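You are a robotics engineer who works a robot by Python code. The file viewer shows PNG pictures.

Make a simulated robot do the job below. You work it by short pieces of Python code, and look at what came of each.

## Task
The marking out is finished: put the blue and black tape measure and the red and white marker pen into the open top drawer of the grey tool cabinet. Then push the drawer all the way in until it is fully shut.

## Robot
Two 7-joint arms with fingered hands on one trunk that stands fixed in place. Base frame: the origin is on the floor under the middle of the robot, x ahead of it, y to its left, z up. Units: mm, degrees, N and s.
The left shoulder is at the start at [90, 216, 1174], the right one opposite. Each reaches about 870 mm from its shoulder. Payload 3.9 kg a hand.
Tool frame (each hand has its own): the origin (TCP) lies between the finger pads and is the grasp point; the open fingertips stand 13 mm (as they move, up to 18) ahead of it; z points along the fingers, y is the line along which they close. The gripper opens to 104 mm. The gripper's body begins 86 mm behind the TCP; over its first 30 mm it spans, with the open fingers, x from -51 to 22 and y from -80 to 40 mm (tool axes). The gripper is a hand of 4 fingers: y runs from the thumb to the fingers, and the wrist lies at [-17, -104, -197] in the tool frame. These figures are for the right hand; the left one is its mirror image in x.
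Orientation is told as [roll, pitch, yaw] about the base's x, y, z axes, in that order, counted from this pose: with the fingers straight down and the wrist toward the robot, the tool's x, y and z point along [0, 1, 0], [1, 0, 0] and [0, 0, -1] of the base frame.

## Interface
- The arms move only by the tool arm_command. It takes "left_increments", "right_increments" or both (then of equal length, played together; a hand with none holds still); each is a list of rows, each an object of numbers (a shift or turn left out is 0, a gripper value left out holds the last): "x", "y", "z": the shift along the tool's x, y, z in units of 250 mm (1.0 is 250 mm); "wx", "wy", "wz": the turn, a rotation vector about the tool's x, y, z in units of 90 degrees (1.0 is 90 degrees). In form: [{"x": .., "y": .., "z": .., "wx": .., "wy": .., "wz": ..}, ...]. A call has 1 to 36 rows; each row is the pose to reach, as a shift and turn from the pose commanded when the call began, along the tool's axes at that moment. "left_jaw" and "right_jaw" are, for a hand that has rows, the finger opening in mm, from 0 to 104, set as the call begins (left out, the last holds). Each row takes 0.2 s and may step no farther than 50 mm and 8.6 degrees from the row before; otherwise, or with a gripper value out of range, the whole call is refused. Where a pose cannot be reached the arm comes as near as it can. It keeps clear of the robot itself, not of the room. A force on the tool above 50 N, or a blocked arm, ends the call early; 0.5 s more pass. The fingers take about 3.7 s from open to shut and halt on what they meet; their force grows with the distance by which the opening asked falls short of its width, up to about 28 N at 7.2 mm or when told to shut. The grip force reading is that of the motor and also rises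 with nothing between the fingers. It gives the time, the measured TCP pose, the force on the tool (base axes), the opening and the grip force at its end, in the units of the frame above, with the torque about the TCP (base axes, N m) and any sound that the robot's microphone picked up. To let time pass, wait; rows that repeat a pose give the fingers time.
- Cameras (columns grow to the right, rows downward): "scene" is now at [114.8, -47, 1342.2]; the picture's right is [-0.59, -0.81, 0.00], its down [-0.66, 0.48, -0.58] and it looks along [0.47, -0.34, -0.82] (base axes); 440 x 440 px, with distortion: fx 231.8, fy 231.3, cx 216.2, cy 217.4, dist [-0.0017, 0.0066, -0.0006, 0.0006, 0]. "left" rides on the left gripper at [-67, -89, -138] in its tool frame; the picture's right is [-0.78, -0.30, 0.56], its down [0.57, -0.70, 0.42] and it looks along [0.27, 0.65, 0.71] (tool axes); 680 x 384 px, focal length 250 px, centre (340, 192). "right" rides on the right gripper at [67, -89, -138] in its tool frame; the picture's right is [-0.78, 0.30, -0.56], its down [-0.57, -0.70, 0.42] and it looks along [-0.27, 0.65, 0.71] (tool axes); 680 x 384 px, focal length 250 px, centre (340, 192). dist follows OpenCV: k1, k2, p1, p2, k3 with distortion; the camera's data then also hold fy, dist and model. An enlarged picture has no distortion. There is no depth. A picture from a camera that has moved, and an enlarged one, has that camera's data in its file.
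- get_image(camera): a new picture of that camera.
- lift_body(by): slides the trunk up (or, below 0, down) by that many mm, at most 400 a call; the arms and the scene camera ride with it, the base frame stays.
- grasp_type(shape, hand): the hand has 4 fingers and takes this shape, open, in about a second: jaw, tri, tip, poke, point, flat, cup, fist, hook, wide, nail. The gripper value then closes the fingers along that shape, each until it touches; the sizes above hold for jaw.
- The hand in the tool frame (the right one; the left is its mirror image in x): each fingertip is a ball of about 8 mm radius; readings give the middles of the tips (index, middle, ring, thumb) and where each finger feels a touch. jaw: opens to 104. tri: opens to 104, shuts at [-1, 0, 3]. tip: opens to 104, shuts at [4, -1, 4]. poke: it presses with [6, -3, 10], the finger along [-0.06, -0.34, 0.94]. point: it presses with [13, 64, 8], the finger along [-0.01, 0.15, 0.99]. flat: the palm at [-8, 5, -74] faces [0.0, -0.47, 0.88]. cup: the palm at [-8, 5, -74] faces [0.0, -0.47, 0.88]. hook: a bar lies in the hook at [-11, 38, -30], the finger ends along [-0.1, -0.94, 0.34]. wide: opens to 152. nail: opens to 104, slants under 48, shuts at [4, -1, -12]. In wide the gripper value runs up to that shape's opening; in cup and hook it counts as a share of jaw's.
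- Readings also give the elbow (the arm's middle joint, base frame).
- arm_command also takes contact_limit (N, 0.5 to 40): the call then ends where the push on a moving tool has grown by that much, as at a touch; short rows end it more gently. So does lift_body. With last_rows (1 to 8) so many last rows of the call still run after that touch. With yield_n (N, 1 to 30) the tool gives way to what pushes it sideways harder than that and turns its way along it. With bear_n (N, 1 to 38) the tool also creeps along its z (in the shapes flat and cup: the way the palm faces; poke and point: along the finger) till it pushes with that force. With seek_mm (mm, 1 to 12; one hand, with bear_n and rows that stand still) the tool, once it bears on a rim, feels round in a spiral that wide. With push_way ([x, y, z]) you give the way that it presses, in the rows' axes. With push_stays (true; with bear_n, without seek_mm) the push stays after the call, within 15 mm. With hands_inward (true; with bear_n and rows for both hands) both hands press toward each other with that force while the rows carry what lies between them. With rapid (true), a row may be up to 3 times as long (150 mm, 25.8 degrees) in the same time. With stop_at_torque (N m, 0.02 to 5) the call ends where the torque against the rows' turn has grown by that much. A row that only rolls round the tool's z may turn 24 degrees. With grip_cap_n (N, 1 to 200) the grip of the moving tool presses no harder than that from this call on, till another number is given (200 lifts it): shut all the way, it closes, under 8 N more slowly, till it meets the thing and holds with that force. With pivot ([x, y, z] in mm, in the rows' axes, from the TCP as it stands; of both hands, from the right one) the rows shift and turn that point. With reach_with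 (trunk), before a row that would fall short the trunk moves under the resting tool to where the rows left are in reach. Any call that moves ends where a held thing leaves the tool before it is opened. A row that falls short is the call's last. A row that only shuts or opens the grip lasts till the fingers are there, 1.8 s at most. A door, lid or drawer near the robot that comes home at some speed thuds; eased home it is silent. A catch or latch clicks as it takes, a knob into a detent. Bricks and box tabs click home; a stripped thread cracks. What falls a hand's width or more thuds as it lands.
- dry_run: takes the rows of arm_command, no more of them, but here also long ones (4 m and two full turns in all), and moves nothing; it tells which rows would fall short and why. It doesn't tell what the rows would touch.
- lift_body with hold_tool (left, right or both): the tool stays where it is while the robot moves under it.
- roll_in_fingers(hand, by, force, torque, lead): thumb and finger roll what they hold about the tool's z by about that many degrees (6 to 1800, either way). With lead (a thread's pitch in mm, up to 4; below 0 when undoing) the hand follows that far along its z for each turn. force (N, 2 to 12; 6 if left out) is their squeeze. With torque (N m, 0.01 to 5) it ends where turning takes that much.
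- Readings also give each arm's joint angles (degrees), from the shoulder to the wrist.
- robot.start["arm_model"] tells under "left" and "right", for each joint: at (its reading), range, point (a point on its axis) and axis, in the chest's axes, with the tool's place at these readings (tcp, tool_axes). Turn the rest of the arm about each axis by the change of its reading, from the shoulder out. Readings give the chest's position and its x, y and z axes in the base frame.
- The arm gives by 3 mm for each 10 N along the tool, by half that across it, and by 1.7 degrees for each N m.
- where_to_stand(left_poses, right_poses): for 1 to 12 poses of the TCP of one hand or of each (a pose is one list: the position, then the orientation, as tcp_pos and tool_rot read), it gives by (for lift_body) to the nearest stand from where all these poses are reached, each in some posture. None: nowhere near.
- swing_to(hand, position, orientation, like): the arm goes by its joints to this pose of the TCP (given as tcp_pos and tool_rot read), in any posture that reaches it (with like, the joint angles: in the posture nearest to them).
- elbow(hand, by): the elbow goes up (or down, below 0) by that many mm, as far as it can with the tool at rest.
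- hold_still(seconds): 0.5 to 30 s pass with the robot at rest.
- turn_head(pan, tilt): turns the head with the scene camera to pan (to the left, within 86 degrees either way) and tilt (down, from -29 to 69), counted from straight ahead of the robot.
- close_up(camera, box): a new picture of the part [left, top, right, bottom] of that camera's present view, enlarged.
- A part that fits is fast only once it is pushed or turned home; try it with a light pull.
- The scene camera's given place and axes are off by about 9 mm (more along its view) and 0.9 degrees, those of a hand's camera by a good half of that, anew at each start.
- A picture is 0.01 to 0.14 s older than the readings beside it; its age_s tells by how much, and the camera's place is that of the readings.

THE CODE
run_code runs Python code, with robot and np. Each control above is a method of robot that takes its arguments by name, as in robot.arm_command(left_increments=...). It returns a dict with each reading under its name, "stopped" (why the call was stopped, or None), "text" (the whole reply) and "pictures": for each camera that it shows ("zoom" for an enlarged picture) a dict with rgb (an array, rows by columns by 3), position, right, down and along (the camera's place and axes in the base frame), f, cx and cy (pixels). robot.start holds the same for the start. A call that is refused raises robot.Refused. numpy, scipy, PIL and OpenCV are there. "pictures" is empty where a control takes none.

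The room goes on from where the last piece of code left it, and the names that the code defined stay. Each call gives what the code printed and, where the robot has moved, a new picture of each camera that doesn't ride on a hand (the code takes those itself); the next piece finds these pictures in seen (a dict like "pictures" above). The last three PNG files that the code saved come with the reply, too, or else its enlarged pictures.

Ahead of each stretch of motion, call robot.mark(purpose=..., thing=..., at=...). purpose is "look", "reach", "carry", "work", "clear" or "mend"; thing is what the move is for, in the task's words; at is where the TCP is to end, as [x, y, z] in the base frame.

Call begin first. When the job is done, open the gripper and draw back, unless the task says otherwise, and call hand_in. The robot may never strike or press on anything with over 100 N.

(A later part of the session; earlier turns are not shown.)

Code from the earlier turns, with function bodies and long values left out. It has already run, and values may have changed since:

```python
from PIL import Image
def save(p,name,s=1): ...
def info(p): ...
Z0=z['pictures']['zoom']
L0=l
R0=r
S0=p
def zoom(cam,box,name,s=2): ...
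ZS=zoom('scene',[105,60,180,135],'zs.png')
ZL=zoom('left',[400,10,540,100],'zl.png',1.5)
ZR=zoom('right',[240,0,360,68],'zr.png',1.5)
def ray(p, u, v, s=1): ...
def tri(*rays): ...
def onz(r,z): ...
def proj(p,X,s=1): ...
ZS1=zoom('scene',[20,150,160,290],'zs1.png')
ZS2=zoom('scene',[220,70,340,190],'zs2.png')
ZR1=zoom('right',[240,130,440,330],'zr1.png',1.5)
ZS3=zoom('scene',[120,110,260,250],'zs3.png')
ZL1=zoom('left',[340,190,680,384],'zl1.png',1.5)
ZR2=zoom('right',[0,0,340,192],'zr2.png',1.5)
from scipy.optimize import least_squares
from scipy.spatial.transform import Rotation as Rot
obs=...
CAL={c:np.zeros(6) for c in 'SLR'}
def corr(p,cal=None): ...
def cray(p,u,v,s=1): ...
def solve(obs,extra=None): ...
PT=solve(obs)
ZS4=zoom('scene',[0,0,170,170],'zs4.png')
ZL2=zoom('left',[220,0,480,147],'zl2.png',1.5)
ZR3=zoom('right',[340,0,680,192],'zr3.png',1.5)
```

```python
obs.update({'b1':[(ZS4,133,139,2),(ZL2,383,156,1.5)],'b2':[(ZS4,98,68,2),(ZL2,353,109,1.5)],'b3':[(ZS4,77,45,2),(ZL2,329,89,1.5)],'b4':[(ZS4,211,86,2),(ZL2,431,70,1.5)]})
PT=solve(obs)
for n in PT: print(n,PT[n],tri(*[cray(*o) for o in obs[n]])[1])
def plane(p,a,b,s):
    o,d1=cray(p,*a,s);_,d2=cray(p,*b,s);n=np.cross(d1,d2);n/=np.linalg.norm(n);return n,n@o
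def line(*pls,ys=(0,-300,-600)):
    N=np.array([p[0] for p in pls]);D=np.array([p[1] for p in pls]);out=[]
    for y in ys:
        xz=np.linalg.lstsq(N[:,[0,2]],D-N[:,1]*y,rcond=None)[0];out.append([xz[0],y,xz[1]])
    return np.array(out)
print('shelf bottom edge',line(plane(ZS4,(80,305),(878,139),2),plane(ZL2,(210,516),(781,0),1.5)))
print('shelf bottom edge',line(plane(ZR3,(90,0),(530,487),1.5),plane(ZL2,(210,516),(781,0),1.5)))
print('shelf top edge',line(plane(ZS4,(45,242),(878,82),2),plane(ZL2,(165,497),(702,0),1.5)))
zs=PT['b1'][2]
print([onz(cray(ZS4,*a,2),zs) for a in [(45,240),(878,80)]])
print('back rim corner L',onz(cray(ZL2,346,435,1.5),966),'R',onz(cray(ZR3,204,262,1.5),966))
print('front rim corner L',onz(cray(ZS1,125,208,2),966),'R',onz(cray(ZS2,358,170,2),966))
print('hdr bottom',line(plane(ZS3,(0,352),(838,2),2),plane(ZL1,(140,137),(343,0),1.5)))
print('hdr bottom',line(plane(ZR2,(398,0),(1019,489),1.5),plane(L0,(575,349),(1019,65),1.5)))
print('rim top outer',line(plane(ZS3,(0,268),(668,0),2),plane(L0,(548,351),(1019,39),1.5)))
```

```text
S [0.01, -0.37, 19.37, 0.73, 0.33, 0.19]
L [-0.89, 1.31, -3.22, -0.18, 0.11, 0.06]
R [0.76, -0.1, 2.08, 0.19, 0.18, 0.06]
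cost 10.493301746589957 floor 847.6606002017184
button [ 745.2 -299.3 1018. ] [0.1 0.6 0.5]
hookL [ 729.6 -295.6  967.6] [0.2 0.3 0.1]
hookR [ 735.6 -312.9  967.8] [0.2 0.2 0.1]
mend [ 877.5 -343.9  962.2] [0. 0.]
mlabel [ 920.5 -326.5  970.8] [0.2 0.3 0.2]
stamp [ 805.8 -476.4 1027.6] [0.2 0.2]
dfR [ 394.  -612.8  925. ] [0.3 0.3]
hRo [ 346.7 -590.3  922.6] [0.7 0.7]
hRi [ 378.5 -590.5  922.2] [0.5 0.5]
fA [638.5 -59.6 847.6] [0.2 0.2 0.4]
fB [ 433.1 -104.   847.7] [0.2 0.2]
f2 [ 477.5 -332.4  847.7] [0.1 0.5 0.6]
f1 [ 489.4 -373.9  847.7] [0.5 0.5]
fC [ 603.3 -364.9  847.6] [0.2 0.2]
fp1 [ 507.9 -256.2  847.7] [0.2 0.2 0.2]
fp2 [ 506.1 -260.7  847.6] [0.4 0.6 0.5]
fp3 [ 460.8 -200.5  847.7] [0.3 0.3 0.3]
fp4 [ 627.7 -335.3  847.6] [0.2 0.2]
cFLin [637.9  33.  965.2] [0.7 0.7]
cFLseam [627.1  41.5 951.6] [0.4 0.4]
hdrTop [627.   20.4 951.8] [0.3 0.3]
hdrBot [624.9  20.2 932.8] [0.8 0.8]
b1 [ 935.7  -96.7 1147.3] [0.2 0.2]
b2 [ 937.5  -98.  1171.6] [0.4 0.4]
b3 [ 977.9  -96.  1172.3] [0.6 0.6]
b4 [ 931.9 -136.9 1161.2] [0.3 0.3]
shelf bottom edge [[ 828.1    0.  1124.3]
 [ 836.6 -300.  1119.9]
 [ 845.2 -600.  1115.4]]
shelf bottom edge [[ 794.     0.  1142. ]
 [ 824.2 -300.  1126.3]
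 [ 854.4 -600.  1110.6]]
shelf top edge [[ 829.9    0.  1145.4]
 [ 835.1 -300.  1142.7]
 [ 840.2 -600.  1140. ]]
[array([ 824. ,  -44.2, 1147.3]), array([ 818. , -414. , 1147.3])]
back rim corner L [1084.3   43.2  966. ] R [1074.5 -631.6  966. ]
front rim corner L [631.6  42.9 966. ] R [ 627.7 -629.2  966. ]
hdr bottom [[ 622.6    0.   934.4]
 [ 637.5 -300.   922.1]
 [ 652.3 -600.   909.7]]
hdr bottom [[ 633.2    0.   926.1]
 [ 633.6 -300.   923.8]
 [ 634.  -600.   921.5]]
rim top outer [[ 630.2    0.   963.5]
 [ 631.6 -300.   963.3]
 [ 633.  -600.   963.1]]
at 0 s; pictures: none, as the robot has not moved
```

```python
AM=robot.start['arm_model']
R0t=np.array([[0,1,0],[1,0,0],[0,0,-1.]]).T
def R_of(rpy): return Rot.from_euler('xyz',rpy,degrees=True).as_matrix()@R0t
def rpy_of(R): return Rot.from_matrix(R@R0t.T).as_euler('xyz',degrees=True)
def fk(q,hand='right',chest=(-0.8,0.4,1151.2),full=False):
    m=AM[hand];R=np.eye(3);t=np.zeros(3);pts=[];axs=[]
    for i in range(7):
        a=np.array(m['axis'][i]);a/=np.linalg.norm(a);p=np.array(m['point'][i])
        pts.append(R@p+t+chest);axs.append(R@a)
        Ri=Rot.from_rotvec(a*np.radians(q[i]-m['at'][i])).as_matrix()
        t=R@(p-Ri@p)+t;R=R@Ri
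    P=R@np.array(m['tcp'])+t+chest;Rt=R@np.array(m['tool_axes']).T
    return (P,Rt,np.array(pts),np.array(axs)) if full else (P,Rt)
def ik(P,R,q0,hand='right',dz=0,w=0.02):
    lo,hi=np.array(AM[hand]['range']).T
    def f(q):
        p,r=fk(q,hand,np.array([-0.8,0.4,1151.2+dz]))
        return np.r_[p-P,Rot.from_matrix(r@R.T).as_rotvec()*200,w*(q-q0)]
    s=least_squares(f,np.clip(q0,lo+2.1,hi-2.1),bounds=(lo+2,hi-2));return s.x,np.linalg.norm(s.fun[:3]),np.degrees(np.linalg.norm(s.fun[3:6])/200)
def Rg(yaw,tilt,roll=0):
    # yaw about base z; tilt about tool y (fingers swing toward tool +x); roll about tool x (fingers swing toward tool +y)
    return R_of([0,0,yaw])@Rot.from_euler('x',-roll,degrees=True).as_matrix()@Rot.from_euler('y',tilt,degrees=True).as_matrix()
qr0=np.array(AM['right']['at'])
P,R,pts,axs=fk(qr0,full=True);print(P,pts,[R.T@(p-P) for p in pts[4:]],R.T@axs[6]*100)
# marker axis
zc=962.3
mA=onz(cray(ZR,629,354,1.5),zc);print(mA, onz(cray(ZL,519,176,1.5),zc))
for p,uv,s in[(ZS,(163,222),2),(ZL,(174,181),1.5),(ZR,(633,104),1.5),(ZS,(290,268),2),(ZL,(283,179),1.5),(ZR,(632,187),1.5)]: print(onz(cray(p,*uv,s),zc))
print('dia',60/1.5/ZR['f']*((mA-ZR['position'])@ZR['along']), 64/1.5/ZL['f']*((mA-ZL['position'])@ZL['along']))
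for gx in (890,905,920,935):
  G=np.array([gx,-344+(gx-877.5)*0.44,964])
  for tilt in (30,45,60):
    for roll in (0,15):
      R=Rg(-66,tilt,roll)
      w=robot.where_to_stand(right_poses=[list(G)+list(rpy_of(R))])
      print(gx,tilt,roll,rpy_of(R),G+R@[-17,-104,-197],w['text'][:100],ik(G,R,np.array([80,10,0,30,0,0,0]),dz=-70))
```

```text
[ 331.3 -506.2 1136.3] [[  69.  -153.  1151.3]
 [  61.3 -222.  1152.7]
 [  39.1 -298.8 1119.1]
 [   4.5 -491.8 1060.6]
 [  75.9 -502.3 1147.7]
 [ 226.8 -522.9 1332.9]
 [ 259.9 -523.  1288.9]] [array([   3.9, -255.4,  -11.4]), array([ -16.8, -104.5, -196.6]), array([ -16.9,  -71.4, -152.6])] [-0.  60.2 79.9]
[ 877.1 -344.   962.3] [ 877.3 -343.8  962.3]
[1006.  -288.2  962.3]
[1004.  -288.8  962.3]
[1004.  -288.4  962.3]
[ 957.5 -306.2  962.3]
[ 959.3 -308.4  962.3]
[ 959.  -308.2  962.3]
dia 17.220030509669215 20.320196337399988
890 30 0 [ 30.   0. -66.] [ 744.3 -289.5 1126.1] by: None (array([  91.2,   29.4, -107.8,   20.7,   86.8,  -47.6,   98.8]), np.float64(9.362503106806336), np.float64(2.192636214329156))
890 30 15 [ 30. -15. -66.] [ 728.6 -254.5 1093.7] by: None (array([ 82.8,  23.8, -72.8,  15.6,  36.2, -49.8, 102.4]), np.float64(0.45884061698219303), np.float64(0.09539108747314722))
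890 45 0 [ 45.  -0. -66.] [ 709.5 -305.  1091.3] by: None (array([ 73.3,  16.1,  12.3,  25.3, -18.5, -47.7,  87.7]), np.float64(0.004777345357210116), np.float64(0.005897164680467832))
890 45 15 [ 45. -15. -66.] [ 697.5 -278.2 1060. ] by: None (array([ 65.2,  12.7,  10.6,  33.9, -35.2, -42.2,  92.6]), np.float64(0.008625902774979833), np.float64(0.00808901341710866))
890 60 0 [ 60.   0. -66.] [ 684.1 -316.3 1047.8] by: None (array([ 65.1,   7.4,  31. ,  40.2, -28.5, -36.8,  85.1]), np.float64(0.006662223240346845), np.float64(0.00795507352331791))
890 60 15 [ 60. -15. -66.] [ 676.7 -299.8 1018. ] by: None (array([ 60.8,   5. ,  30.7,  41. , -46.5, -25.1,  91. ]), np.float64(0.02231699621093775), np.float64(0.015213929717673018))
905 30 0 [ 30.   0. -66.] [ 759.3 -282.9 1126.1] by: None (array([  91.3,   28.6, -111. ,   20.8,   88. ,  -45.3,  101. ]), np.float64(18.197930734174435), np.float64(4.105424228678044))
905 30 15 [ 30. -15. -66.] [ 743.6 -247.9 1093.7] by: None (array([  91.4,   24.3, -129.9,   20.5,   85.3,  -41.9,  111.9]), np.float64(7.570932409455982), np.float64(1.5457467145075492))
905 45 0 [ 45.  -0. -66.] [ 724.5 -298.4 1091.3] by: None (array([ 80.7,  25.4, -54.3,  15.4,  37.3, -41.2, 102.2]), np.float64(0.41899520584158817), np.float64(0.07169777899614366))
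905 45 15 [ 45. -15. -66.] [ 712.5 -271.6 1060. ] by: None (array([ 70.8,  16.2,  -0.8,  22. , -30.1, -38.8, 101.3]), np.float64(0.01854489509062374), np.float64(0.009081082504719975))
905 60 0 [ 60.   0. -66.] [ 699.1 -309.7 1047.8] by: None (array([ 67.8,  11.7,  22.7,  30.8, -26.8, -33.7,  93.6]), np.float64(0.01078170294016151), np.float64(0.009254979983729424))
905 60 15 [ 60. -15. -66.] [ 691.7 -293.2 1018. ] by: None (array([ 62.2,  11.2,  17.5,  32.2, -46.2, -24.5, 105.9]), np.float64(0.034383843156382835), np.float64(0.017260999193534476))
920 30 0 [ 30.   0. -66.] [ 774.3 -276.3 1126.1] by: None (array([  91.3,   27.8, -113.5,   20.8,   88.4,  -43.1,  103.3]), np.float64(27.48330609866588), np.float64(5.960825100044159))
920 30 15 [ 30. -15. -66.] [ 758.6 -241.3 1093.7] by: None (array([  91.6,   23.5, -134.2,   20.6,   87.4,  -39.6,  114.3]), np.float64(17.588304944014375), np.float64(3.4418268254962325))
920 45 0 [ 45.  -0. -66.] [ 739.5 -291.8 1091.3] by: None (array([  88.9,   28.5, -114.3,   20.6,   86. ,  -32.9,  114.1]), np.float64(7.982640423211034), np.float64(1.3575780226886653))
920 45 15 [ 45. -15. -66.] [ 727.5 -265.  1060. ] by: None (array([  84. ,   12.4,  123.2,    7.8, -162. ,  -25.6,  111.2]), np.float64(5.571529485468084), np.float64(0.7359227229219208))
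920 60 0 [ 60.   0. -66.] [ 714.1 -303.1 1047.8] by: None (array([ 73.9,  17.3,   3.7,  15.2, -18.7, -27.6, 106.6]), np.float64(0.04396154502122782), np.float64(0.011120786061973401))
920 60 15 [ 60. -15. -66.] [ 706.7 -286.6 1018. ] by: None (array([ 66.7,  17.6,  -3. ,  20.2, -41.9, -22.5, 124.4]), np.float64(0.07344839516023698), np.float64(0.02017416136646429))
935 30 0 [ 30.   0. -66.] [ 789.3 -269.7 1126.1] by: None (array([  91.3,   27.1, -115.8,   20.8,   88.5,  -41. ,  105.6]), np.float64(37.21991047821519), np.float64(7.74909934204008))
935 30 15 [ 30. -15. -66.] [ 773.6 -234.7 1093.7] by: None (array([  91.6,   22.8, -136.9,   20.6,   87.9,  -37.5,  116.6]), np.float64(28.065435213071396), np.float64(5.252563863698281))
935 45 0 [ 45.  -0. -66.] [ 754.5 -285.2 1091.3] by: None (array([  89.3,   27.5, -119.6,   20.7,   87.7,  -30.6,  117.7]), np.float64(18.780011171269805), np.float64(3.0228494971955198))
935 45 15 [ 45. -15. -66.] [ 742.5 -258.4 1060. ] by: None (array([  89.3,   23.3, -145. ,   20.2,   84.4,  -26.3,  134.8]), np.float64(10.115562099911237), np.float64(1.2871871493787577))
935 60 0 [ 60.   0. -66.] [ 729.1 -296.5 1047.8] by: None (array([  85.7,   27.2, -128.4,   19.3,   78.4,  -17.4,  142.8]), np.float64(3.09622349768249), np.float64(0.25125576044295705))
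935 60 15 [ 60. -15. -66.] [ 721.7 -280.  1018. ] by: None (array([  77. ,   13.8,   97.4,    7.9, -162. ,  -11.8,  145.2]), np.float64(6.140504955935229), np.float64(0.25987460241874377))
at 0 s; pictures: scene
```

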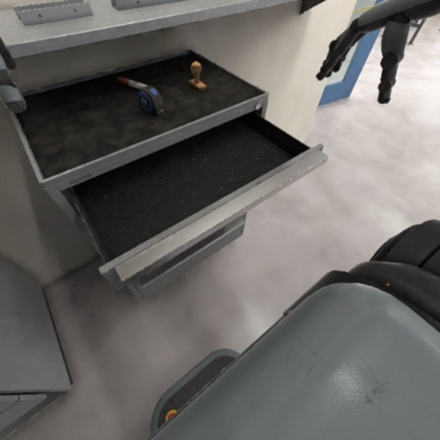

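```python
CUR={'right':(np.array(robot.start['right_tcp_pos']),R_of(robot.start['right_tool_rot'])),'left':(np.array(robot.start['left_tcp_pos']),R_of(robot.start['left_tool_rot']))}
def rows_of(poses,hand='right',base=None):
    P0,Rr=base or CUR[hand];out=[]
    for P,R in poses:
        d=Rr.T@(np.array(P)-P0)/250;w=Rot.from_matrix(Rr.T@R).as_rotvec(degrees=True)/90
        out.append(dict(zip(['x','y','z','wx','wy','wz'],map(float,np.r_[d,w]))))
    return out
def dry(poses,hand='right'):
    r=robot.dry_run(**{hand+'_increments':rows_of(poses,hand)});return r
pre=([600,-330,1090],Rg(-66,30))
r=dry([pre,([765,-291,995],Rg(-71,25))]);print(r)
for G,R in [([890,-338,964],Rg(-66,30)),([890,-338,964],Rg(-66,45)),([890,-338,964],Rg(-66,60)),([895,-336,966],Rg(-50,30,15)),([880,-336,966],Rg(0,0,45))]:
    print(G,G+R@[-17,-104,-197],dry([pre,(G,R)])['text'])
for x in (820,840,860,870,880,890,900,920,940):
    R=Rg(0,0,45);G=np.array([x,-320,970]);print(x,G+R@[-17,-104,-197],robot.where_to_stand(right_poses=[list(map(float,G))+list(rpy_of(R))])['text'])
```

```text
{'stopped': None, 'text': 'every row is in reach\nright fingertips at the last pose, as now bent (base frame): [[794.0, -343.0, 998.0], [775.0, -350.0, 987.0], [753.0, -357.0, 981.0], [744.0, -234.0, 995.0]]', 'every row is in reach': '', 'right fingertips at the last pose, as now bent (base frame)': [[794.0, -343.0, 998.0], [775.0, -350.0, 987.0], [753.0, -357.0, 981.0], [744.0, -234.0, 995.0]], 'pictures': {}}
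[890, -338, 964] [ 744.3 -289.  1126.1] right hand would fall short: row 2 (row 2: the arm is stretched; short by 18.0 mm and 0.0 degrees; no clear posture reaches the last pose from here; with reach_with the robot looks for a place from which the rows are in reach)
right fingertips at the last pose, as now bent (base frame): [[923.0, -387.0, 968.0], [906.0, -396.0, 955.0], [885.0, -404.0, 947.0], [864.0, -283.0, 964.0]]
[890, -338, 964] [ 709.5 -304.5 1091.3] every row is in reach
right fingertips at the last pose, as now bent (base frame): [[922.0, -387.0, 971.0], [908.0, -395.0, 954.0], [890.0, -402.0, 940.0], [864.0, -283.0, 964.0]]
[890, -338, 964] [ 684.1 -315.8 1047.8] every row is in reach
right fingertips at the last pose, as now bent (base frame): [[920.0, -388.0, 973.0], [911.0, -393.0, 953.0], [896.0, -399.0, 934.0], [865.0, -283.0, 964.0]]
[895, -336, 966] [ 716.7 -299.7 1095.7] every row is in reach
right fingertips at the last pose, as now bent (base frame): [[939.0, -371.0, 985.0], [926.0, -387.0, 973.0], [910.0, -402.0, 965.0], [856.0, -291.0, 950.0]]
[880, -336, 966] [ 667.2 -353.  1031.8] every row is in reach
right fingertips at the last pose, as now bent (base frame): [[922.0, -324.0, 1006.0], [924.0, -347.0, 1006.0], [920.0, -371.0, 1008.0], [837.0, -336.0, 923.0]]
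820 [ 607.2 -337.  1035.8] by: -100.0
840 [ 627.2 -337.  1035.8] by: -100.0
860 [ 647.2 -337.  1035.8] by: -100.0
870 [ 657.2 -337.  1035.8] by: -100.0
880 [ 667.2 -337.  1035.8] by: None
890 [ 677.2 -337.  1035.8] by: None
900 [ 687.2 -337.  1035.8] by: None
920 [ 707.2 -337.  1035.8] by: None
940 [ 727.2 -337.  1035.8] by: None
at 0 s; pictures: scene
```

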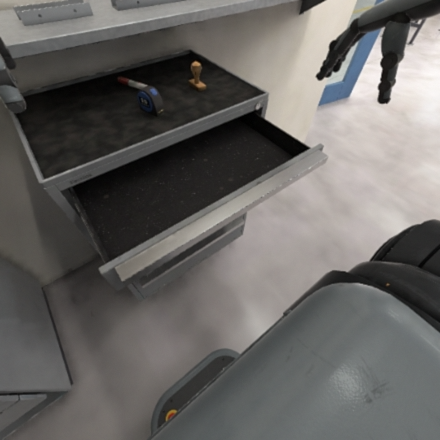

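```python
mdir=np.array([1004.3-877.2,-288.5+343.9,0]);mdir/=np.linalg.norm(mdir);print(np.degrees(np.arctan2(mdir[1],mdir[0])))
mA=np.array([877.2,-343.9,962.3])
import re
for yaw,tilt,roll in [(-66,30,0),(-66,30,10),(-55,30,10),(-55,35,10),(-50,30,15),(-66,40,0),(-66,40,10),(-60,45,10),(-66,50,0)]:
    R=Rg(yaw,tilt,roll);G=mA+mdir*75+[0,0,2]
    t=dry([pre,(G,R)])['text'];m=re.search(r'short by ([\d.]+) mm and ([\d.]+)',t)
    print(yaw,tilt,roll,G+R@[-17,-104,-197],m.groups() if m else t[:60], 'cam',G+R@[67,-89,-138])
# tape geometry
zt=953.3
for nm,p,uv,s in [('FLbot',ZL,(682,509),1.5),('BLbot',ZL,(463,468),1.5),('FLbot',ZS,(615,662),2),('BLbot',ZS,(420,587),2),('FLbot',ZR,(208,400),1.5),('FRbot',ZR,(326,466),1.5)]:
    print(nm,onz(cray(p,*uv,s),zt))
print(tri(cray(ZS,615,660,2),cray(ZL,680,508,1.5),cray(ZR,208,398,1.5)))
lab=[tri(cray(ZS,*a,2),cray(ZL,*b,1.5)) for a,b in [((393,424),(458,366)),((510,468),(591,386)),((533,567),(604,453)),((420,520),(476,432))]]
for l in lab: print(l)
ZS5=zoom('scene',[300,0,420,120],'zs5.png');ZS5['cam']='S'
```

```text
23.551292343966118
-66 30 0 [ 800.2 -265.  1126.4] ('74.0', '0.0') cam [ 899.7 -237.1 1117.3]
-66 30 10 [ 789.4 -240.7 1105.9] ('64.0', '2.0') cam [ 889.5 -214.1 1099.5]
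-55 30 10 [ 778.3 -271.9 1105.9] ('56.0', '2.0') cam [ 871.4 -226.7 1099.5]
-55 35 10 [ 768.1 -281.3 1095.6] ('48.0', '2.0') cam [ 860.7 -234.5 1098. ]
-50 30 15 [ 767.7 -277.6 1094. ] ('46.0', '3.0') cam [ 856.8 -224.8 1089.1]
-66 40 0 [ 776.1 -275.7 1104.3] ('55.0', '1.0') cam [ 875.6 -247.8 1113.1]
-66 40 10 [ 766.8 -255.  1084.1] ('46.0', '2.0') cam [ 865.6 -225.5 1095.4]
-60 45 10 [ 752.6 -281.8 1071.6] ('34.0', '2.0') cam [ 846.1 -241.3 1091.6]
-66 50 0 [ 755.8 -284.7 1077.9] ('40.0', '2.0') cam [ 852.5 -258.1 1104.3]
FLbot [ 732.7 -290.4  953.3]
BLbot [ 796.6 -267.5  953.3]
FLbot [ 735.9 -291.3  953.3]
BLbot [ 796.  -267.3  953.3]
FLbot [ 734.2 -288.7  953.3]
FRbot [ 745.6 -316.   953.3]
(array([ 731.3, -289.4,  956. ]), array([0.6, 0.4, 0.3]))
(array([ 783.5, -267.4,  999.5]), array([0., 0.]))
(array([ 743.4, -278.9, 1002.1]), array([0., 0.]))
(array([ 744.1, -279.2,  977.9]), array([0.1, 0.1]))
(array([ 781.4, -266.8,  977. ]), array([0.2, 0.2]))
{'position': [114.8, -47.0, 1342.2], 'right': [-0.5863, -0.8101, 0.0], 'down': [-0.6615, 0.4788, -0.5771], 'along': [0.4675, -0.3384, -0.8167], 'f': 854.1, 'cx': -306.4, 'cy': 797.1, 'age_s': 0.108} (440, 440, 3)
at 0 s; pictures: scene, zs5.png
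```

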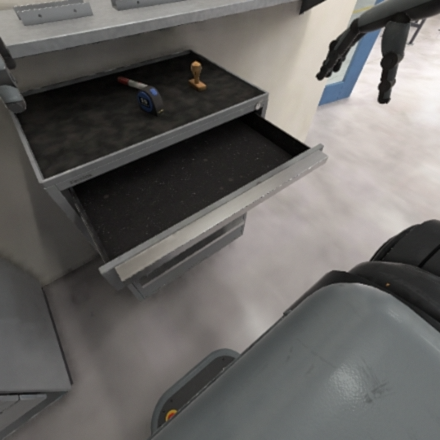

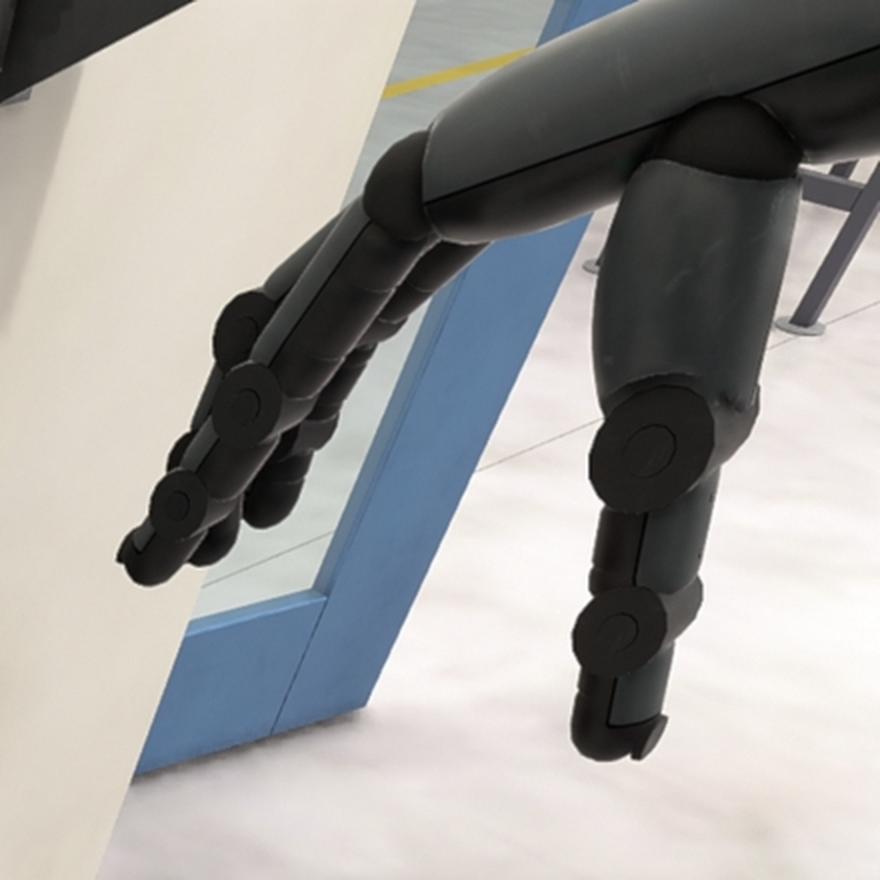

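```python
Pr,Rr=CUR['right'];tips=[Pr+Rr@np.array(t) for t in robot.start['right_fingertips']]
Pl,Rl=CUR['left'];tipsl=[Pl+Rl@np.array(t) for t in robot.start['left_fingertips']]
for t in tips: print(proj(corr(ZS5),t,2),proj(ZS5,t,2),'| R cam',proj(corr(R0),t,1.5),proj(R0,t,1.5),proj(corr(ZR1),t,1.5),proj(ZR1,t,1.5))
for t in tipsl: print(proj(corr(ZS4),t,2),proj(ZS4,t,2),'| L cam',proj(corr(L0),t,1.5),proj(L0,t,1.5))
ZR4=zoom('right',[200,150,500,384],'zr4.png',1.5);ZR4['cam']='R'
ZL4=zoom('left',[180,150,480,384],'zl4.png',1.5);ZL4['cam']='L'
from PIL import ImageDraw
def overlay(p,pts,name,s=1.5,rad=8,c=True):
    im=Image.fromarray(p['rgb']);im=im.resize((int(im.width*s),int(im.height*s)),Image.LANCZOS);d=ImageDraw.Draw(im)
    q=corr(p) if c else p
    for X in pts:
        u,v=(proj(q,X)+.5)*s-.5;r=max(1.5,rad*s*q['f']/((X-q['position'])@q['along']));d.ellipse([u-r,v-r,u+r,v+r],outline=(0,255,0))
    im.save(name)
overlay(ZR4,tips,'zr4.png');overlay(ZL4,tipsl,'zl4.png');overlay(ZS5,tips,'zs5.png',2)
```

```text
[149.9 538.5] [138. 553.] | R cam [520.2 266.4] [522.6 265.2] [529.6 137. ] [534.3 134.7]
[204.4 515.5] [191.7 529.7] | R cam [550.6 289. ] [552.7 287.6] [588.  180.4] [592.1 177.8]
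[270.4 477.5] [256.6 492.1] | R cam [584.9 310.5] [586.6 309. ] [653.8 221.8] [657.2 218.8]
[610.  699.9] [575.7 715.5] | R cam [457.5 500.1] [461.4 494.8] [409.1 585.8] [416.8 575.6]
[ 46.3 322.7] [117.1 349.8] | L cam [499.9 262.3] [499.  265.5]
[-60.3 347. ] [ 19.  373.9] | L cam [469.5 284.9] [468.1 288.3]
[-191.   357.5] [-100.   385.7] | L cam [435.8 306.5] [433.9 310.1]
[ 72.7 524.2] [158.6 549.7] | L cam [561.9 491.4] [561.3 501.6]
{'position': [244.0, -439.7, 1273.2], 'right': [0.2963, -0.7751, 0.558], 'down': [-0.7009, -0.5734, -0.4243], 'along': [0.6488, -0.2653, -0.7133], 'f': 409.8, 'cx': 323.6, 'cy': 68.9, 'age_s': 0.096} (384, 680, 3)
{'position': [408.1, -91.9, 1341.9], 'right': [-0.2949, -0.7757, -0.558], 'down': [-0.7022, 0.5719, -0.424], 'along': [0.6481, 0.2668, -0.7133], 'f': 409.8, 'cx': 356.4, 'cy': 68.9, 'age_s': 0.097} (384, 680, 3)
at 0 s; pictures: zr4.png, zl4.png, zs5.png
```

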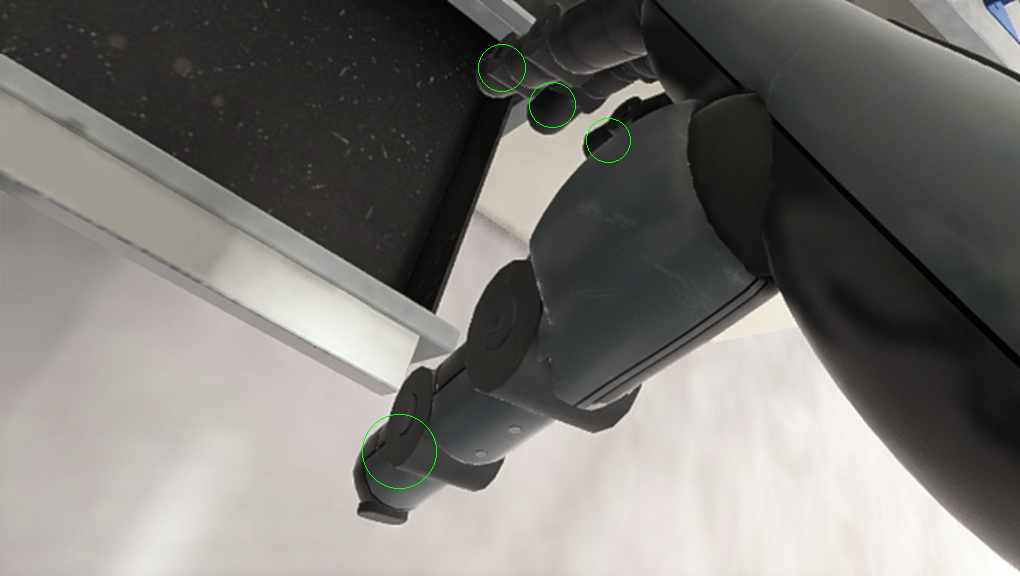

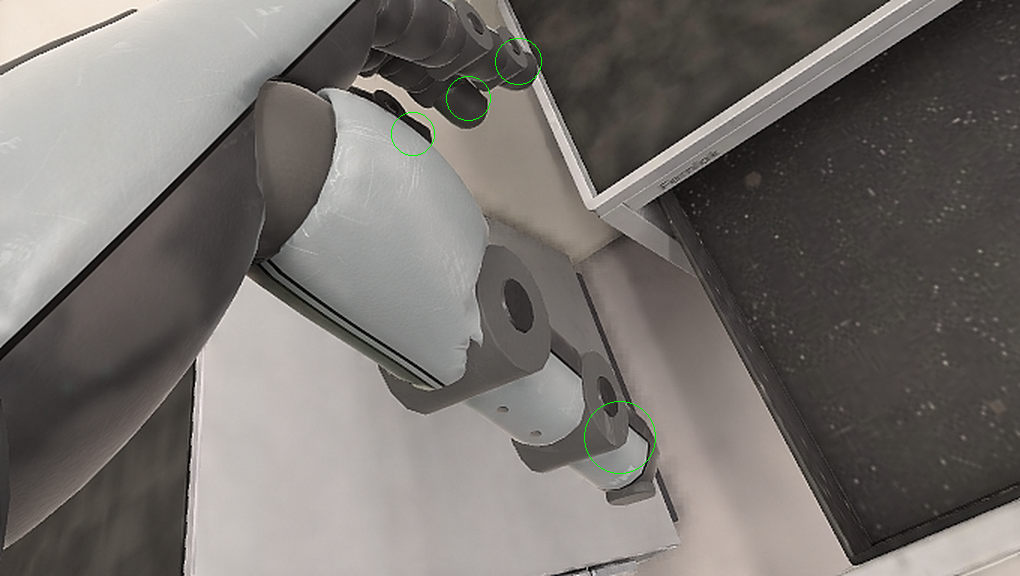

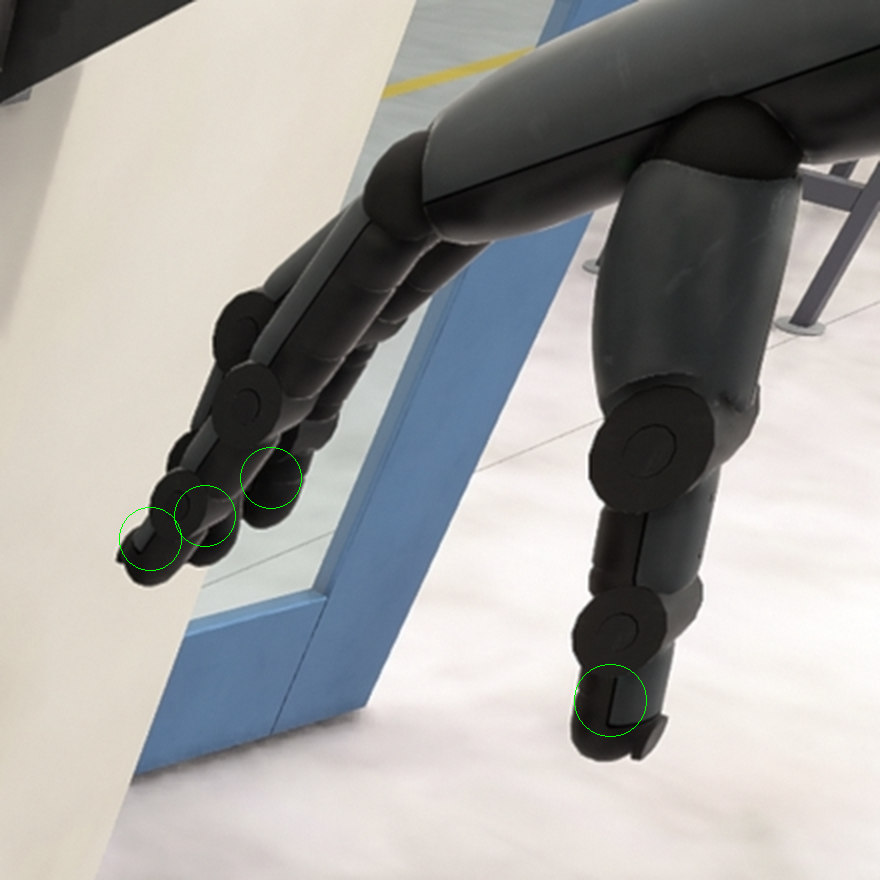

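```python
known=[(ZS5,148,557,2,tips[0]),(ZS5,207,537,2,tips[1]),(ZS5,270,500,2,tips[2]),(ZS5,605,727,2,tips[3]),
(ZS4,58,334,2,tipsl[0]),(ZS4,92,541,2,tipsl[3]),
(ZR4,498,76,1.5,tips[0]),(ZR4,549,112,1.5,tips[1]),(ZR4,604,146,1.5,tips[2]),(ZR4,390,472,1.5,tips[3]),
(ZL4,519,69,1.5,tipsl[0]),(ZL4,467,107,1.5,tipsl[1]),(ZL4,622,453,1.5,tipsl[3])]
def extra(X,cal,zf):
    r=[]
    for p,u,v,s,P in known:
        q=corr(p,cal);e=((proj(q,P)+.5)*s-.5-[u,v])/s/q['f']*((P-q['position'])@q['along']);r+=list(e/1.2)
    return r
PT=solve(obs,extra)
for n in PT: print(n,PT[n],tri(*[cray(*o) for o in obs[n]])[1])
print(np.array(extra(None,CAL,0))*1.2)
lab=[tri(cray(ZS,*a,2),cray(ZL,*b,1.5)) for a,b in [((393,424),(458,366)),((510,468),(591,386)),((533,567),(604,453)),((420,520),(476,432))]]
for l in lab: print(l)
print(tri(cray(ZS,615,660,2),cray(ZL,680,508,1.5),cray(ZR,208,398,1.5)))
print('cap',tri(cray(ZS,163,222,2),cray(ZL,174,181,1.5),cray(ZR,633,104,1.5)))
print('shelf bottom edge',line(plane(ZS4,(80,305),(878,139),2),plane(ZL2,(210,516),(781,0),1.5)))
print('shelf top edge',line(plane(ZS4,(45,242),(878,82),2),plane(ZL2,(165,497),(702,0),1.5)))
print('hdr bottom',line(plane(ZR2,(398,0),(1019,489),1.5),plane(L0,(575,349),(1019,65),1.5)))
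print('rim top outer',line(plane(ZS3,(0,268),(668,0),2),plane(L0,(548,351),(1019,39),1.5)))
```

```text
S [-4.24, -3.65, 17.84, 0.74, 0.7, 0.14]
L [-1.39, -1.23, -3.25, -0.15, 0.13, 0.03]
R [2.25, -2.49, 2.27, 0.17, 0.24, 0.09]
cost 16.298124868643658 floor 850.8266069295088
button [ 746.5 -300.1 1020.6] [0.2 0.5 0.6]
hookL [ 730.8 -296.5  970.3] [0.3 0.4 0.1]
hookR [ 736.8 -313.7  970.6] [0.2 0.2 0.1]
mend [ 878.4 -344.8  964.8] [0. 0.]
mlabel [ 921.1 -327.5  973.4] [0.4 0.4 0.2]
stamp [ 806.4 -476.9 1030.9] [0.2 0.2]
dfR [ 393.8 -610.5  931.8] [0.5 0.5]
hRo [ 347.1 -588.6  929.1] [0.3 0.3]
hRi [ 378.6 -588.7  928.7] [0.7 0.7]
fA [639.6 -61.2 850.8] [0.1 0.3 0.2]
fB [ 435.1 -105.5  850.9] [0.2 0.2]
f2 [ 479.3 -333.2  850.8] [0.1 0.6 0.6]
f1 [ 490.9 -374.8  850.8] [0.4 0.4]
fC [ 604.5 -365.9  850.8] [0.2 0.2]
fp1 [ 509.5 -257.1  850.8] [0.3 0.2 0.2]
fp2 [ 507.8 -261.6  850.8] [0.5 0.5 0.5]
fp3 [ 462.6 -201.5  850.9] [0.2 0.2 0.2]
fp4 [ 628.9 -336.4  850.8] [0.2 0.2]
cFLin [640.1  31.9 966.9] [0.9 0.9]
cFLseam [629.1  40.3 953.4] [0.2 0.2]
hdrTop [628.9  19.2 953.7] [0.1 0.1]
hdrBot [627.   19.1 934.5] [1. 1.]
b1 [ 942.3  -98.  1147.3] [0.3 0.3]
b2 [ 945.4  -99.1 1171.4] [0.6 0.6]
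b3 [ 986.7  -97.3 1171.9] [0.5 0.5]
b4 [ 938.  -138.3 1161.6] [0.6 0.6]
[ 1.   0.7 -0.4 -0.1  0.2 -0.2  0.8 -0.6 -0.4  0.3 -0.7  0.  -0.2 -0.4
 -0.5 -0.1 -0.   0.4  0.4 -1.9  0.2  0.1  0.9 -0.4 -0.  -0.9]
(array([ 784.2, -268.2, 1002.2]), array([0.1, 0.1]))
(array([ 744. , -279.5, 1005.2]), array([0.1, 0.1]))
(array([ 744.9, -279.9,  980.9]), array([0.2, 0.2]))
(array([ 782.3, -267.8,  979.7]), array([0.2, 0.2]))
(array([ 732.5, -290.3,  958.7]), array([0.6, 0.4, 0.4]))
cap (array([1004.6, -289.5,  965.1]), array([0.3, 0.3, 0.1]))
shelf bottom edge [[ 832.     0.  1124.8]
 [ 836.6 -300.  1122.6]
 [ 841.1 -600.  1120.5]]
shelf top edge [[ 834.2    0.  1145.8]
 [ 834.7 -300.  1145.5]
 [ 835.2 -600.  1145.2]]
hdr bottom [[ 634.3    0.   929.2]
 [ 635.  -300.   926.5]
 [ 635.8 -600.   923.8]]
rim top outer [[ 631.8    0.   965.8]
 [ 632.6 -300.   966.8]
 [ 633.3 -600.   967.8]]
at 0 s; pictures: none, as the robot has not moved
```

```python
ty=np.radians(19.5);tm=np.array([np.cos(ty),np.sin(ty),0]);tn=np.array([-np.sin(ty),np.cos(ty),0])
C=np.mean([l[0] for l in lab],0)
def onpl(r,P,n): o,d=r;return o+d*((P-o)@n)/(d@n)
for uv in [(463,468),(450,440),(435,360),(447,325),(480,309),(515,304),(560,311),(600,330),(635,360),(660,400),(676,445),(683,507)]:
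    X=onpl(cray(ZL,*uv,1.5),C-3*tn,tn);print(uv,round((X-C)@tm,1),round(X[2],1))
print('button off',(PT['button']-C)@tn,(PT['button']-C)@tm,'hook',((PT['hookL']+PT['hookR'])/2-C)@tn)
TC=C+tn*((PT['button']-C)@tn);print('tape centre',TC)
from scipy.interpolate import CubicSpline
from scipy.spatial.transform import Slerp
def bez(pts,t):
    pts=[np.array(p,float) for p in pts]
    while len(pts)>1: pts=[a*(1-t)+b*t for a,b in zip(pts,pts[1:])]
    return pts[0]
def sm(t): t=np.clip(t,0,1);return t*t*(3-2*t)
def path(ctrl,Ra,Rb,n,r0=0,r1=1):
    ts=np.linspace(0,1,400);X=np.array([bez(ctrl,t) for t in ts]);L=np.r_[0,np.cumsum(np.linalg.norm(np.diff(X,axis=0),axis=1))]
    sl=Slerp([0,1],Rot.from_matrix([Ra,Rb]));out=[]
    for i in range(1,n+1):
        s=sm(i/n);P=np.array([np.interp(s*L[-1],L,X[:,k]) for k in range(3)]) if L[-1]>1e-6 else X[0]
        out.append((P,sl(sm((i/n-r0)/(r1-r0))).as_matrix()))
    return out
def steps(ps,start):
    a=[start]+ps
    return max(np.linalg.norm(p[0]-q[0]) for p,q in zip(a,a[1:])),max(Rot.from_matrix(p[1].T@q[1]).magnitude()*57.3 for p,q in zip(a,a[1:]))
Rt=Rg(-70.5,20);Gt=TC+tm*4+[0,0,6];Gt_pre=Gt-Rt[:,2]*70
print(Gt,Gt_pre)
p1=path([CUR['right'][0],[520,-420,1150],Gt-Rt[:,2]*150,Gt_pre],CUR['right'][1],Rt,16)
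print(steps(p1,CUR['right']))
for yaw in (-70.5,-55,-40):
    print(yaw,dry(p1+[(Gt,Rt),(Gt+[-20,-5,60],Rt),([540,-400,1050],Rg(yaw,20)),([530,-400,893],Rg(yaw,20))])['text'])
q=qr0.copy()
for P,R in p1+[(Gt,Rt),(Gt+[-20,-5,60],Rt),(np.array([640,-350,1050]),Rg(-60,20)),(np.array([540,-400,1050]),Rg(-55,20)),(np.array([530,-400,893]),Rg(-55,20))]:
    q,e,er=ik(P,R,q);print(P,q,round(e,1),fk(q,full=True)[2][3])
```

```text
(463, 468) 30.3 960.2
(450, 440) 32.1 971.1
(435, 360) 29.6 1001.7
(447, 325) 22.5 1014.9
(480, 309) 10.9 1021.7
(515, 304) 0.1 1024.6
(560, 311) -12.3 1023.9
(600, 330) -22.3 1019.3
(635, 360) -30.4 1010.9
(660, 400) -35.4 998.8
(676, 445) -37.8 984.0
(683, 507) -37.2 961.4
button off -18.94642790848825 -25.10614359785359 hook -19.426597995770113
tape centre [ 770.2 -291.7  992. ]
[ 774.  -290.4  998. ] [ 751.4 -298.4 1063.8]
(np.float64(45.49297248069266), 6.795125973872822)
-70.5 right hand would fall short: row 12, 13, 14, 15, 16, 17, 18, 19 (row 12: joint 1, 2 at its end (1 is at the shoulder); short by 4.0 mm and 1.0 degrees; another posture of the arm reaches the last pose; with reach_with the robot looks for a place from which the rows are in reach)
right fingertips at the last pose, as now bent (base frame): [[560.0, -452.0, 895.0], [540.0, -460.0, 886.0], [517.0, -467.0, 881.0], [509.0, -344.0, 892.0]]
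-55 right hand would fall short: row 12, 13, 14, 15, 16, 17, 18, 19 (row 12: joint 1, 2 at its end (1 is at the shoulder); short by 4.0 mm and 1.0 degrees; another posture of the arm reaches the last pose; with reach_with the robot looks for a place from which the rows are in reach)
right fingertips at the last pose, as now bent (base frame): [[572.0, -441.0, 895.0], [556.0, -454.0, 886.0], [535.0, -467.0, 881.0], [494.0, -351.0, 892.0]]
-40 right hand would fall short: row 12, 13, 14, 15, 16, 17, 18, 19 (row 12: joint 1, 2 at its end (1 is at the shoulder); short by 4.0 mm and 1.0 degrees; another posture of the arm reaches the last pose; with reach_with the robot looks for a place from which the rows are in reach)
right fingertips at the last pose, as now bent (base frame): [[582.0, -429.0, 895.0], [569.0, -446.0, 886.0], [553.0, -463.0, 881.0], [483.0, -362.0, 892.0]]
[ 338.7 -503.5 1135.8] [ -22.    64.9   68.6  127.6   88.7 -103.2   11.7] 0.0 [   6.3 -493.1 1063.3]
[ 352.7 -497.  1136.8] [ -21.7   66.5   66.4  127.8   87.3 -101.2   15.5] 0.0 [  10.5 -495.8 1069.4]
[ 374.4 -486.8 1138.2] [-21.2  69.2  62.9 127.9  85.  -98.3  21.4] 0.0 [  17.6 -500.1 1080.2]
[ 402.5 -473.4 1139.5] [-20.4  73.3  58.2 127.6  82.3 -94.6  29.4] 0.0 [  27.8 -505.3 1096.8]
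[ 435.8 -457.3 1140.6] [-19.3  79.   52.4 126.6  79.5 -90.1  39.2] 0.0 [  41.2 -510.3 1121. ]
[ 472.7 -439.1 1140.9] [-18.   86.9  45.6 124.7  77.4 -84.7  50.6] 0.0 [  57.7 -512.8 1155.5]
[ 512.1 -419.4 1140.3] [-17.7  97.9  38.8 121.5  77.4 -77.6  63.4] 0.0 [  76.4 -507.7 1205.1]
[ 552.7 -398.9 1138.2] [-21.6 112.4  35.5 116.7  80.1 -68.7  76.6] 0.0 [ 100.  -486.3 1267.3]
[ 593.1 -378.3 1134.5] [-28.8 126.2  36.5 110.4  83.5 -62.   88.3] 0.0 [ 133.6 -451.9 1314.8]
[ 631.9 -358.3 1128.7] [-35.9 137.9  38.8 102.9  86.8 -58.7  97.6] 0.0 [ 171.7 -414.7 1339.3]
[ 667.8 -339.8 1120.5] [-47.1 145.   47.8  94.2  86.5 -60.8 104.4] 0.0 [ 210.1 -390.9 1333.8]
[ 699.2 -323.7 1109.7] [-64.  145.   66.7  89.6  76.8 -66.6 110.5] 8.7 [ 234.5 -398.6 1298. ]
[ 724.3 -311.  1096.3] [-64.  145.   64.   91.3  74.2 -62.2 118.5] 26.4 [ 234.6 -399.3 1296.9]
[ 741.2 -302.8 1081.4] [-64.  145.   61.7  92.6  72.3 -58.8 124.7] 40.1 [ 234.7 -400.  1295.9]
[ 749.4 -299.1 1068.8] [-64.  145.   60.   93.5  71.2 -56.9 128.6] 48.1 [ 234.7 -400.5 1295.1]
[ 751.4 -298.4 1063.8] [-64.  145.   59.3  93.9  70.8 -56.3 130. ] 50.5 [ 234.7 -400.7 1294.8]
[ 774.  -290.4  998. ] [-64.  145.   50.9  97.   64.7 -46.  138.6] 80.7 [ 234.5 -403.4 1291.4]
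[ 754.  -295.4 1058. ] [-64.  145.   58.6  94.4  70.2 -55.3 131. ] 53.5 [ 234.7 -400.9 1294.6]
[ 640 -350 1050] [-60.6 135.   56.7 105.2  70.8 -61.9 120.2] 0.0 [ 195.8 -434.2 1293.3]
[ 540 -400 1050] [-60.  108.4  58.8 125.   62.6 -65.1 109.6] 0.0 [  86.2 -494.4 1248.6]
[ 530 -400  893] [-64.  118.9  32.6 122.6  35.3 -46.6 137.7] 0.0 [ 128.4 -483.4 1254.6]
at 0 s; pictures: scene
```

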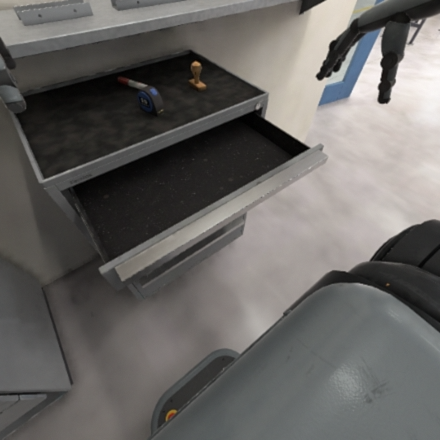

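```python
def ik2(P,R,q0,ez,dz=0,hand='right'):
    lo,hi=np.array(AM[hand]['range']).T
    def f(q):
        p,r,pts,_=fk(q,hand,np.array([-0.8,0.4,1151.2+dz]),True)
        return np.r_[p-P,Rot.from_matrix(r@R.T).as_rotvec()*200,0.002*(q-q0),0.05*(pts[3][2]-ez)]
    s=least_squares(f,np.clip(q0,lo+2.1,hi-2.1),bounds=(lo+2,hi-2));return s.x,round(np.linalg.norm(s.fun[:6]),1),fk(s.x,hand,np.array([-0.8,0.4,1151.2+dz]),True)[2][3]
for nm,P,R in [('pre',Gt_pre,Rt),('grasp',Gt,Rt),('above',np.array([540,-380,1040]),Rg(-55,20)),('in',np.array([530,-380,893]),Rg(-55,20))]:
    for ez in (1030,1070,1110,1150):
        print(nm,ez,ik2(P,R,np.array([40,40,50,70,0,-70,70.]),ez))
Rm=Rg(-55,32,10);Gm=np.array([888,-338,966.])
tail=[(Gt,Rt),(Gt+[-20,-5,50],Rt),([540,-380,1030],Rg(-55,20)),([530,-380,893],Rg(-55,20)),([540,-380,1030],Rg(-55,20)),(Gm+[-60,-20,30],Rm),(Gm,Rm)]
for ctrl,r1 in [([[520,-420,1150]],1),([[480,-440,1070]],1),([[480,-440,1070]],.7),([[420,-380,1090]],1),([[380,-340,1090]],1),([[560,-500,1070]],1)]:
    p1=path([CUR['right'][0]]+ctrl+[Gt_pre+[-70,-20,25],Gt_pre],CUR['right'][1],Rt,18,0,r1)
    print(ctrl,r1,steps(p1,CUR['right']),dry(p1+tail)['text'].split('\n')[0])
```

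```text
pre 1030 (array([ 61.1,  11.8,   2.6,  65. , -19.6, -97.6,  76.3]), np.float64(0.1), array([ 353.7, -228.2, 1046. ]))
pre 1070 (array([  60.7,   31.6,  -23.5,   71.2,   11.1, -100.9,   92.9]), np.float64(0.0), array([ 347.2, -311.1, 1069.9]))
pre 1110 (array([ 65.4,  44. , -40.7,  75.3,  29.8, -98.2, 103.8]), np.float64(0.0), array([ 339.7, -353.7, 1109.9]))
pre 1150 (array([ 72.2,  52. , -55.2,  78. ,  42.5, -93.7, 111. ]), np.float64(0.0), array([ 333.1, -374.6, 1149.9]))
grasp 1030 (array([ 58.5,  10.3,   0.8,  57.9, -19.8, -89.2,  81.5]), np.float64(0.0), array([ 347. , -223.8, 1031.6]))
grasp 1070 (array([ 60.6,  34.5, -36. ,  66.3,  18.9, -91.9, 101.6]), np.float64(0.0), array([ 343.8, -320.1, 1069.9]))
grasp 1110 (array([ 66.8,  44. , -52.9,  69.7,  34.5, -88.4, 110.5]), np.float64(0.0), array([ 342.1, -349.3, 1109.9]))
grasp 1150 (array([ 74.7,  49.9, -68.5,  72.1,  46.2, -83.6, 117. ]), np.float64(0.0), array([ 340.7, -362.1, 1149.9]))
above 1030 (array([  13. ,   62.4,    2. ,  128.6,   37.4, -100.1,   89.9]), np.float64(0.0), array([ 148.3, -475.4, 1030. ]))
above 1070 (array([ 10.7,  71.8,   0.9, 129.3,  43.7, -94.3,  95.8]), np.float64(0.0), array([ 133. , -494.8, 1070. ]))
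above 1110 (array([  8.5,  80.6,   0. , 129.7,  48.9, -88.4, 100.7]), np.float64(0.0), array([ 120.7, -505.9, 1110. ]))
above 1150 (array([  6.3,  89. ,  -0.5, 130.1,  53.4, -82.4, 104.9]), np.float64(0.0), array([ 110.9, -510.4, 1150. ]))
in 1030 (array([ -3.3,  66.6, -11.3, 126.8,  24.1, -77.6, 102. ]), np.float64(0.0), array([  86., -486., 1030.]))
in 1070 (array([ -2.5,  75.4, -15. , 127.5,  27.5, -73.4, 108.7]), np.float64(0.0), array([  90. , -500.7, 1070. ]))
in 1110 (array([ -0.2,  83.8, -20. , 128.1,  30.2, -69. , 115.1]), np.float64(0.0), array([  96.4, -508.9, 1110. ]))
in 1150 (array([  5.2,  92. , -28.2, 128.8,  32.2, -64.3, 121.5]), np.float64(0.0), array([ 105.1, -511.1, 1149.9]))
[[520, -420, 1150]] 1 (np.float64(39.44658933448624), 6.046749033437018) every row is in reach
[[480, -440, 1070]] 1 (np.float64(39.336881865350975), 6.046749033437018) every row is in reach
[[480, -440, 1070]] 0.7 (np.float64(39.336881865350975), 8.646954560742273) every row is in reach
[[420, -380, 1090]] 1 (np.float64(39.89356097673952), 6.046749033437018) every row is in reach
[[380, -340, 1090]] 1 (np.float64(41.08240756178769), 6.046749033437018) right hand would fall short: row 14, 15, 16, 17, 18, 19, 20, 21, 24, 25 (row 14: joint 1, 2 at its end (1 is at the shoulder); short by 6.0 mm and 1.0 degrees; another posture of the arm reaches the last pose; with reach_with the robot looks for a place from which the rows are in reach)
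[[560, -500, 1070]] 1 (np.float64(40.02793623814399), 6.046749033437018) every row is in reach
at 0 s; pictures: scene
```

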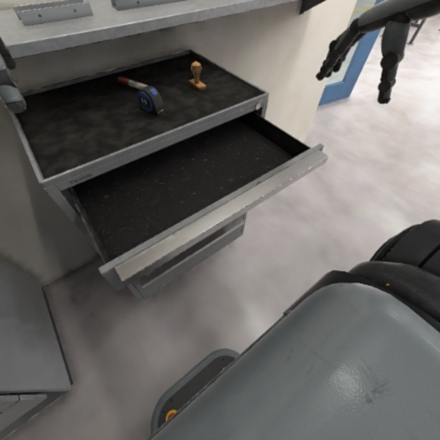

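```python
LOG=[]
def show(r,hand='right'):
    print('\n'.join(l for l in r['text'].split('\n') if not l.startswith('left' if hand=='right' else 'right')))
def go(poses,hand='right',quiet=False,**kw):
    r=robot.arm_command(**{hand+'_increments':rows_of(poses,hand)},**kw);LOG.append(r)
    if r['stopped'] or 'bear_n' in kw or 'yield_n' in kw: CUR[hand]=(np.array(r[hand+'_tcp_pos']),R_of(r[hand+'_tool_rot']))
    else: CUR[hand]=(np.array(poses[-1][0],float),poses[-1][1])
    if not quiet: show(r,hand); print('aim',np.array(poses[-1][0]),rpy_of(poses[-1][1]))
    return r
def pic(cam='right'):
    p=robot.get_image(camera=cam)['pictures'][cam];p['cam']=cam[0].upper();return p
def zoom(cam,box,name=None,s=1.5):
    p=robot.close_up(camera=cam,box=[int(b) for b in box])['pictures']['zoom'];p['cam']=cam[0].upper()
    if name: save(p,name,s)
    return p
p1=path([CUR['right'][0],[550,-480,1075],Gt_pre+[-70,-20,25],Gt_pre],CUR['right'][1],Rt,16)
t=dry(p1+tail)['text'];print(steps(p1,CUR['right']),t)
assert t.startswith('every')
robot.mark(purpose='reach',thing='blue and black tape measure',at=[float(v) for v in Gt])
r=go(p1,right_jaw=72)
R1=pic();overlay(R1,[PT['button'],PT['hookL'],PT['hookR'],PT['mend'],PT['stamp'],C],'r1.png',rad=2)
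```

```text
(np.float64(44.60014988068947), 6.795125973872822) every row is in reach
right fingertips at the last pose, as now bent (base frame): [[929.0, -378.0, 980.0], [915.0, -392.0, 968.0], [897.0, -405.0, 958.0], [853.0, -289.0, 955.0]]
time_s: 4.1
right_tcp_pos: [749.5, -299.8, 1065.4]
right_tool_rot: [19.8, 0.2, -70.6]
right_force: [0.3, -0.3, -0.4]
right_torque: [-0.03, 0.01, -0.01]
right_finger_gap: 70.8
right_gripper_force: 0.1
right_shape: jaw
right_fingertips: [[11.3, 42.8, 3.8], [-10.8, 43.9, 3.8], [-32.8, 44.6, -0.6], [0.0, -44.6, 2.5]]
right_joint angles: [67.5, 47.5, -45.4, 77.0, 34.9, -97.4, 106.4]
right_elbow: [337.8, -364.5, 1124.0]
right joints allow a turn about the tool's z of: [50.0, -150.0]
trunk travel left (down, up): [-603.0, 337.0]
chest position: [-0.8, 0.5, 1151.0]
chest axes: [[1.0, 0.0, -0.0001], [0.0, 1.0, 0.0001], [0.0001, -0.0001, 1.0]]
head pan, tilt: [-35.9, 54.7]
aim [ 751.4 -298.4 1063.8] [ 20.    0.  -70.5]
at 4 s; pictures: scene, r1.png
```

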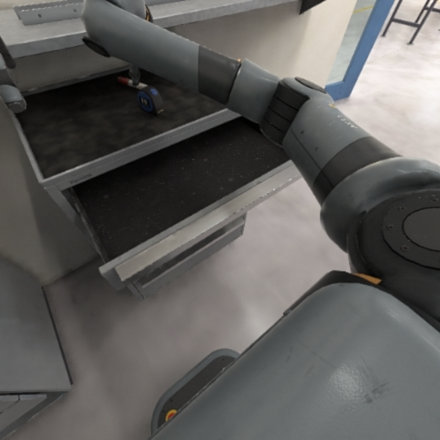

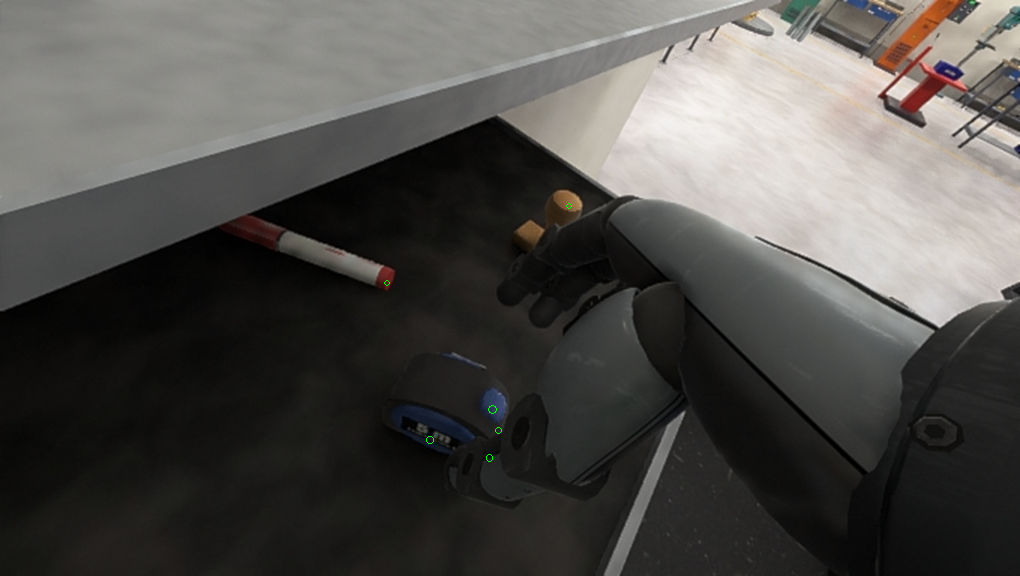

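```python
def bright(p,name,s=1.5,g=0.6):
    a=(255*(p['rgb']/255.)**g).astype(np.uint8);im=Image.fromarray(a);im.resize((int(im.width*s),int(im.height*s)),Image.LANCZOS).save(name)
ZR5=zoom('right',[140,130,280,209]);bright(ZR5,'a.png')
ZR6=zoom('right',[230,225,380,310]);bright(ZR6,'b.png')
L1=pic('left');bright(L1,'c.png',g=.8)
```

```text
at 4 s; pictures: a.png, b.png, c.png
```

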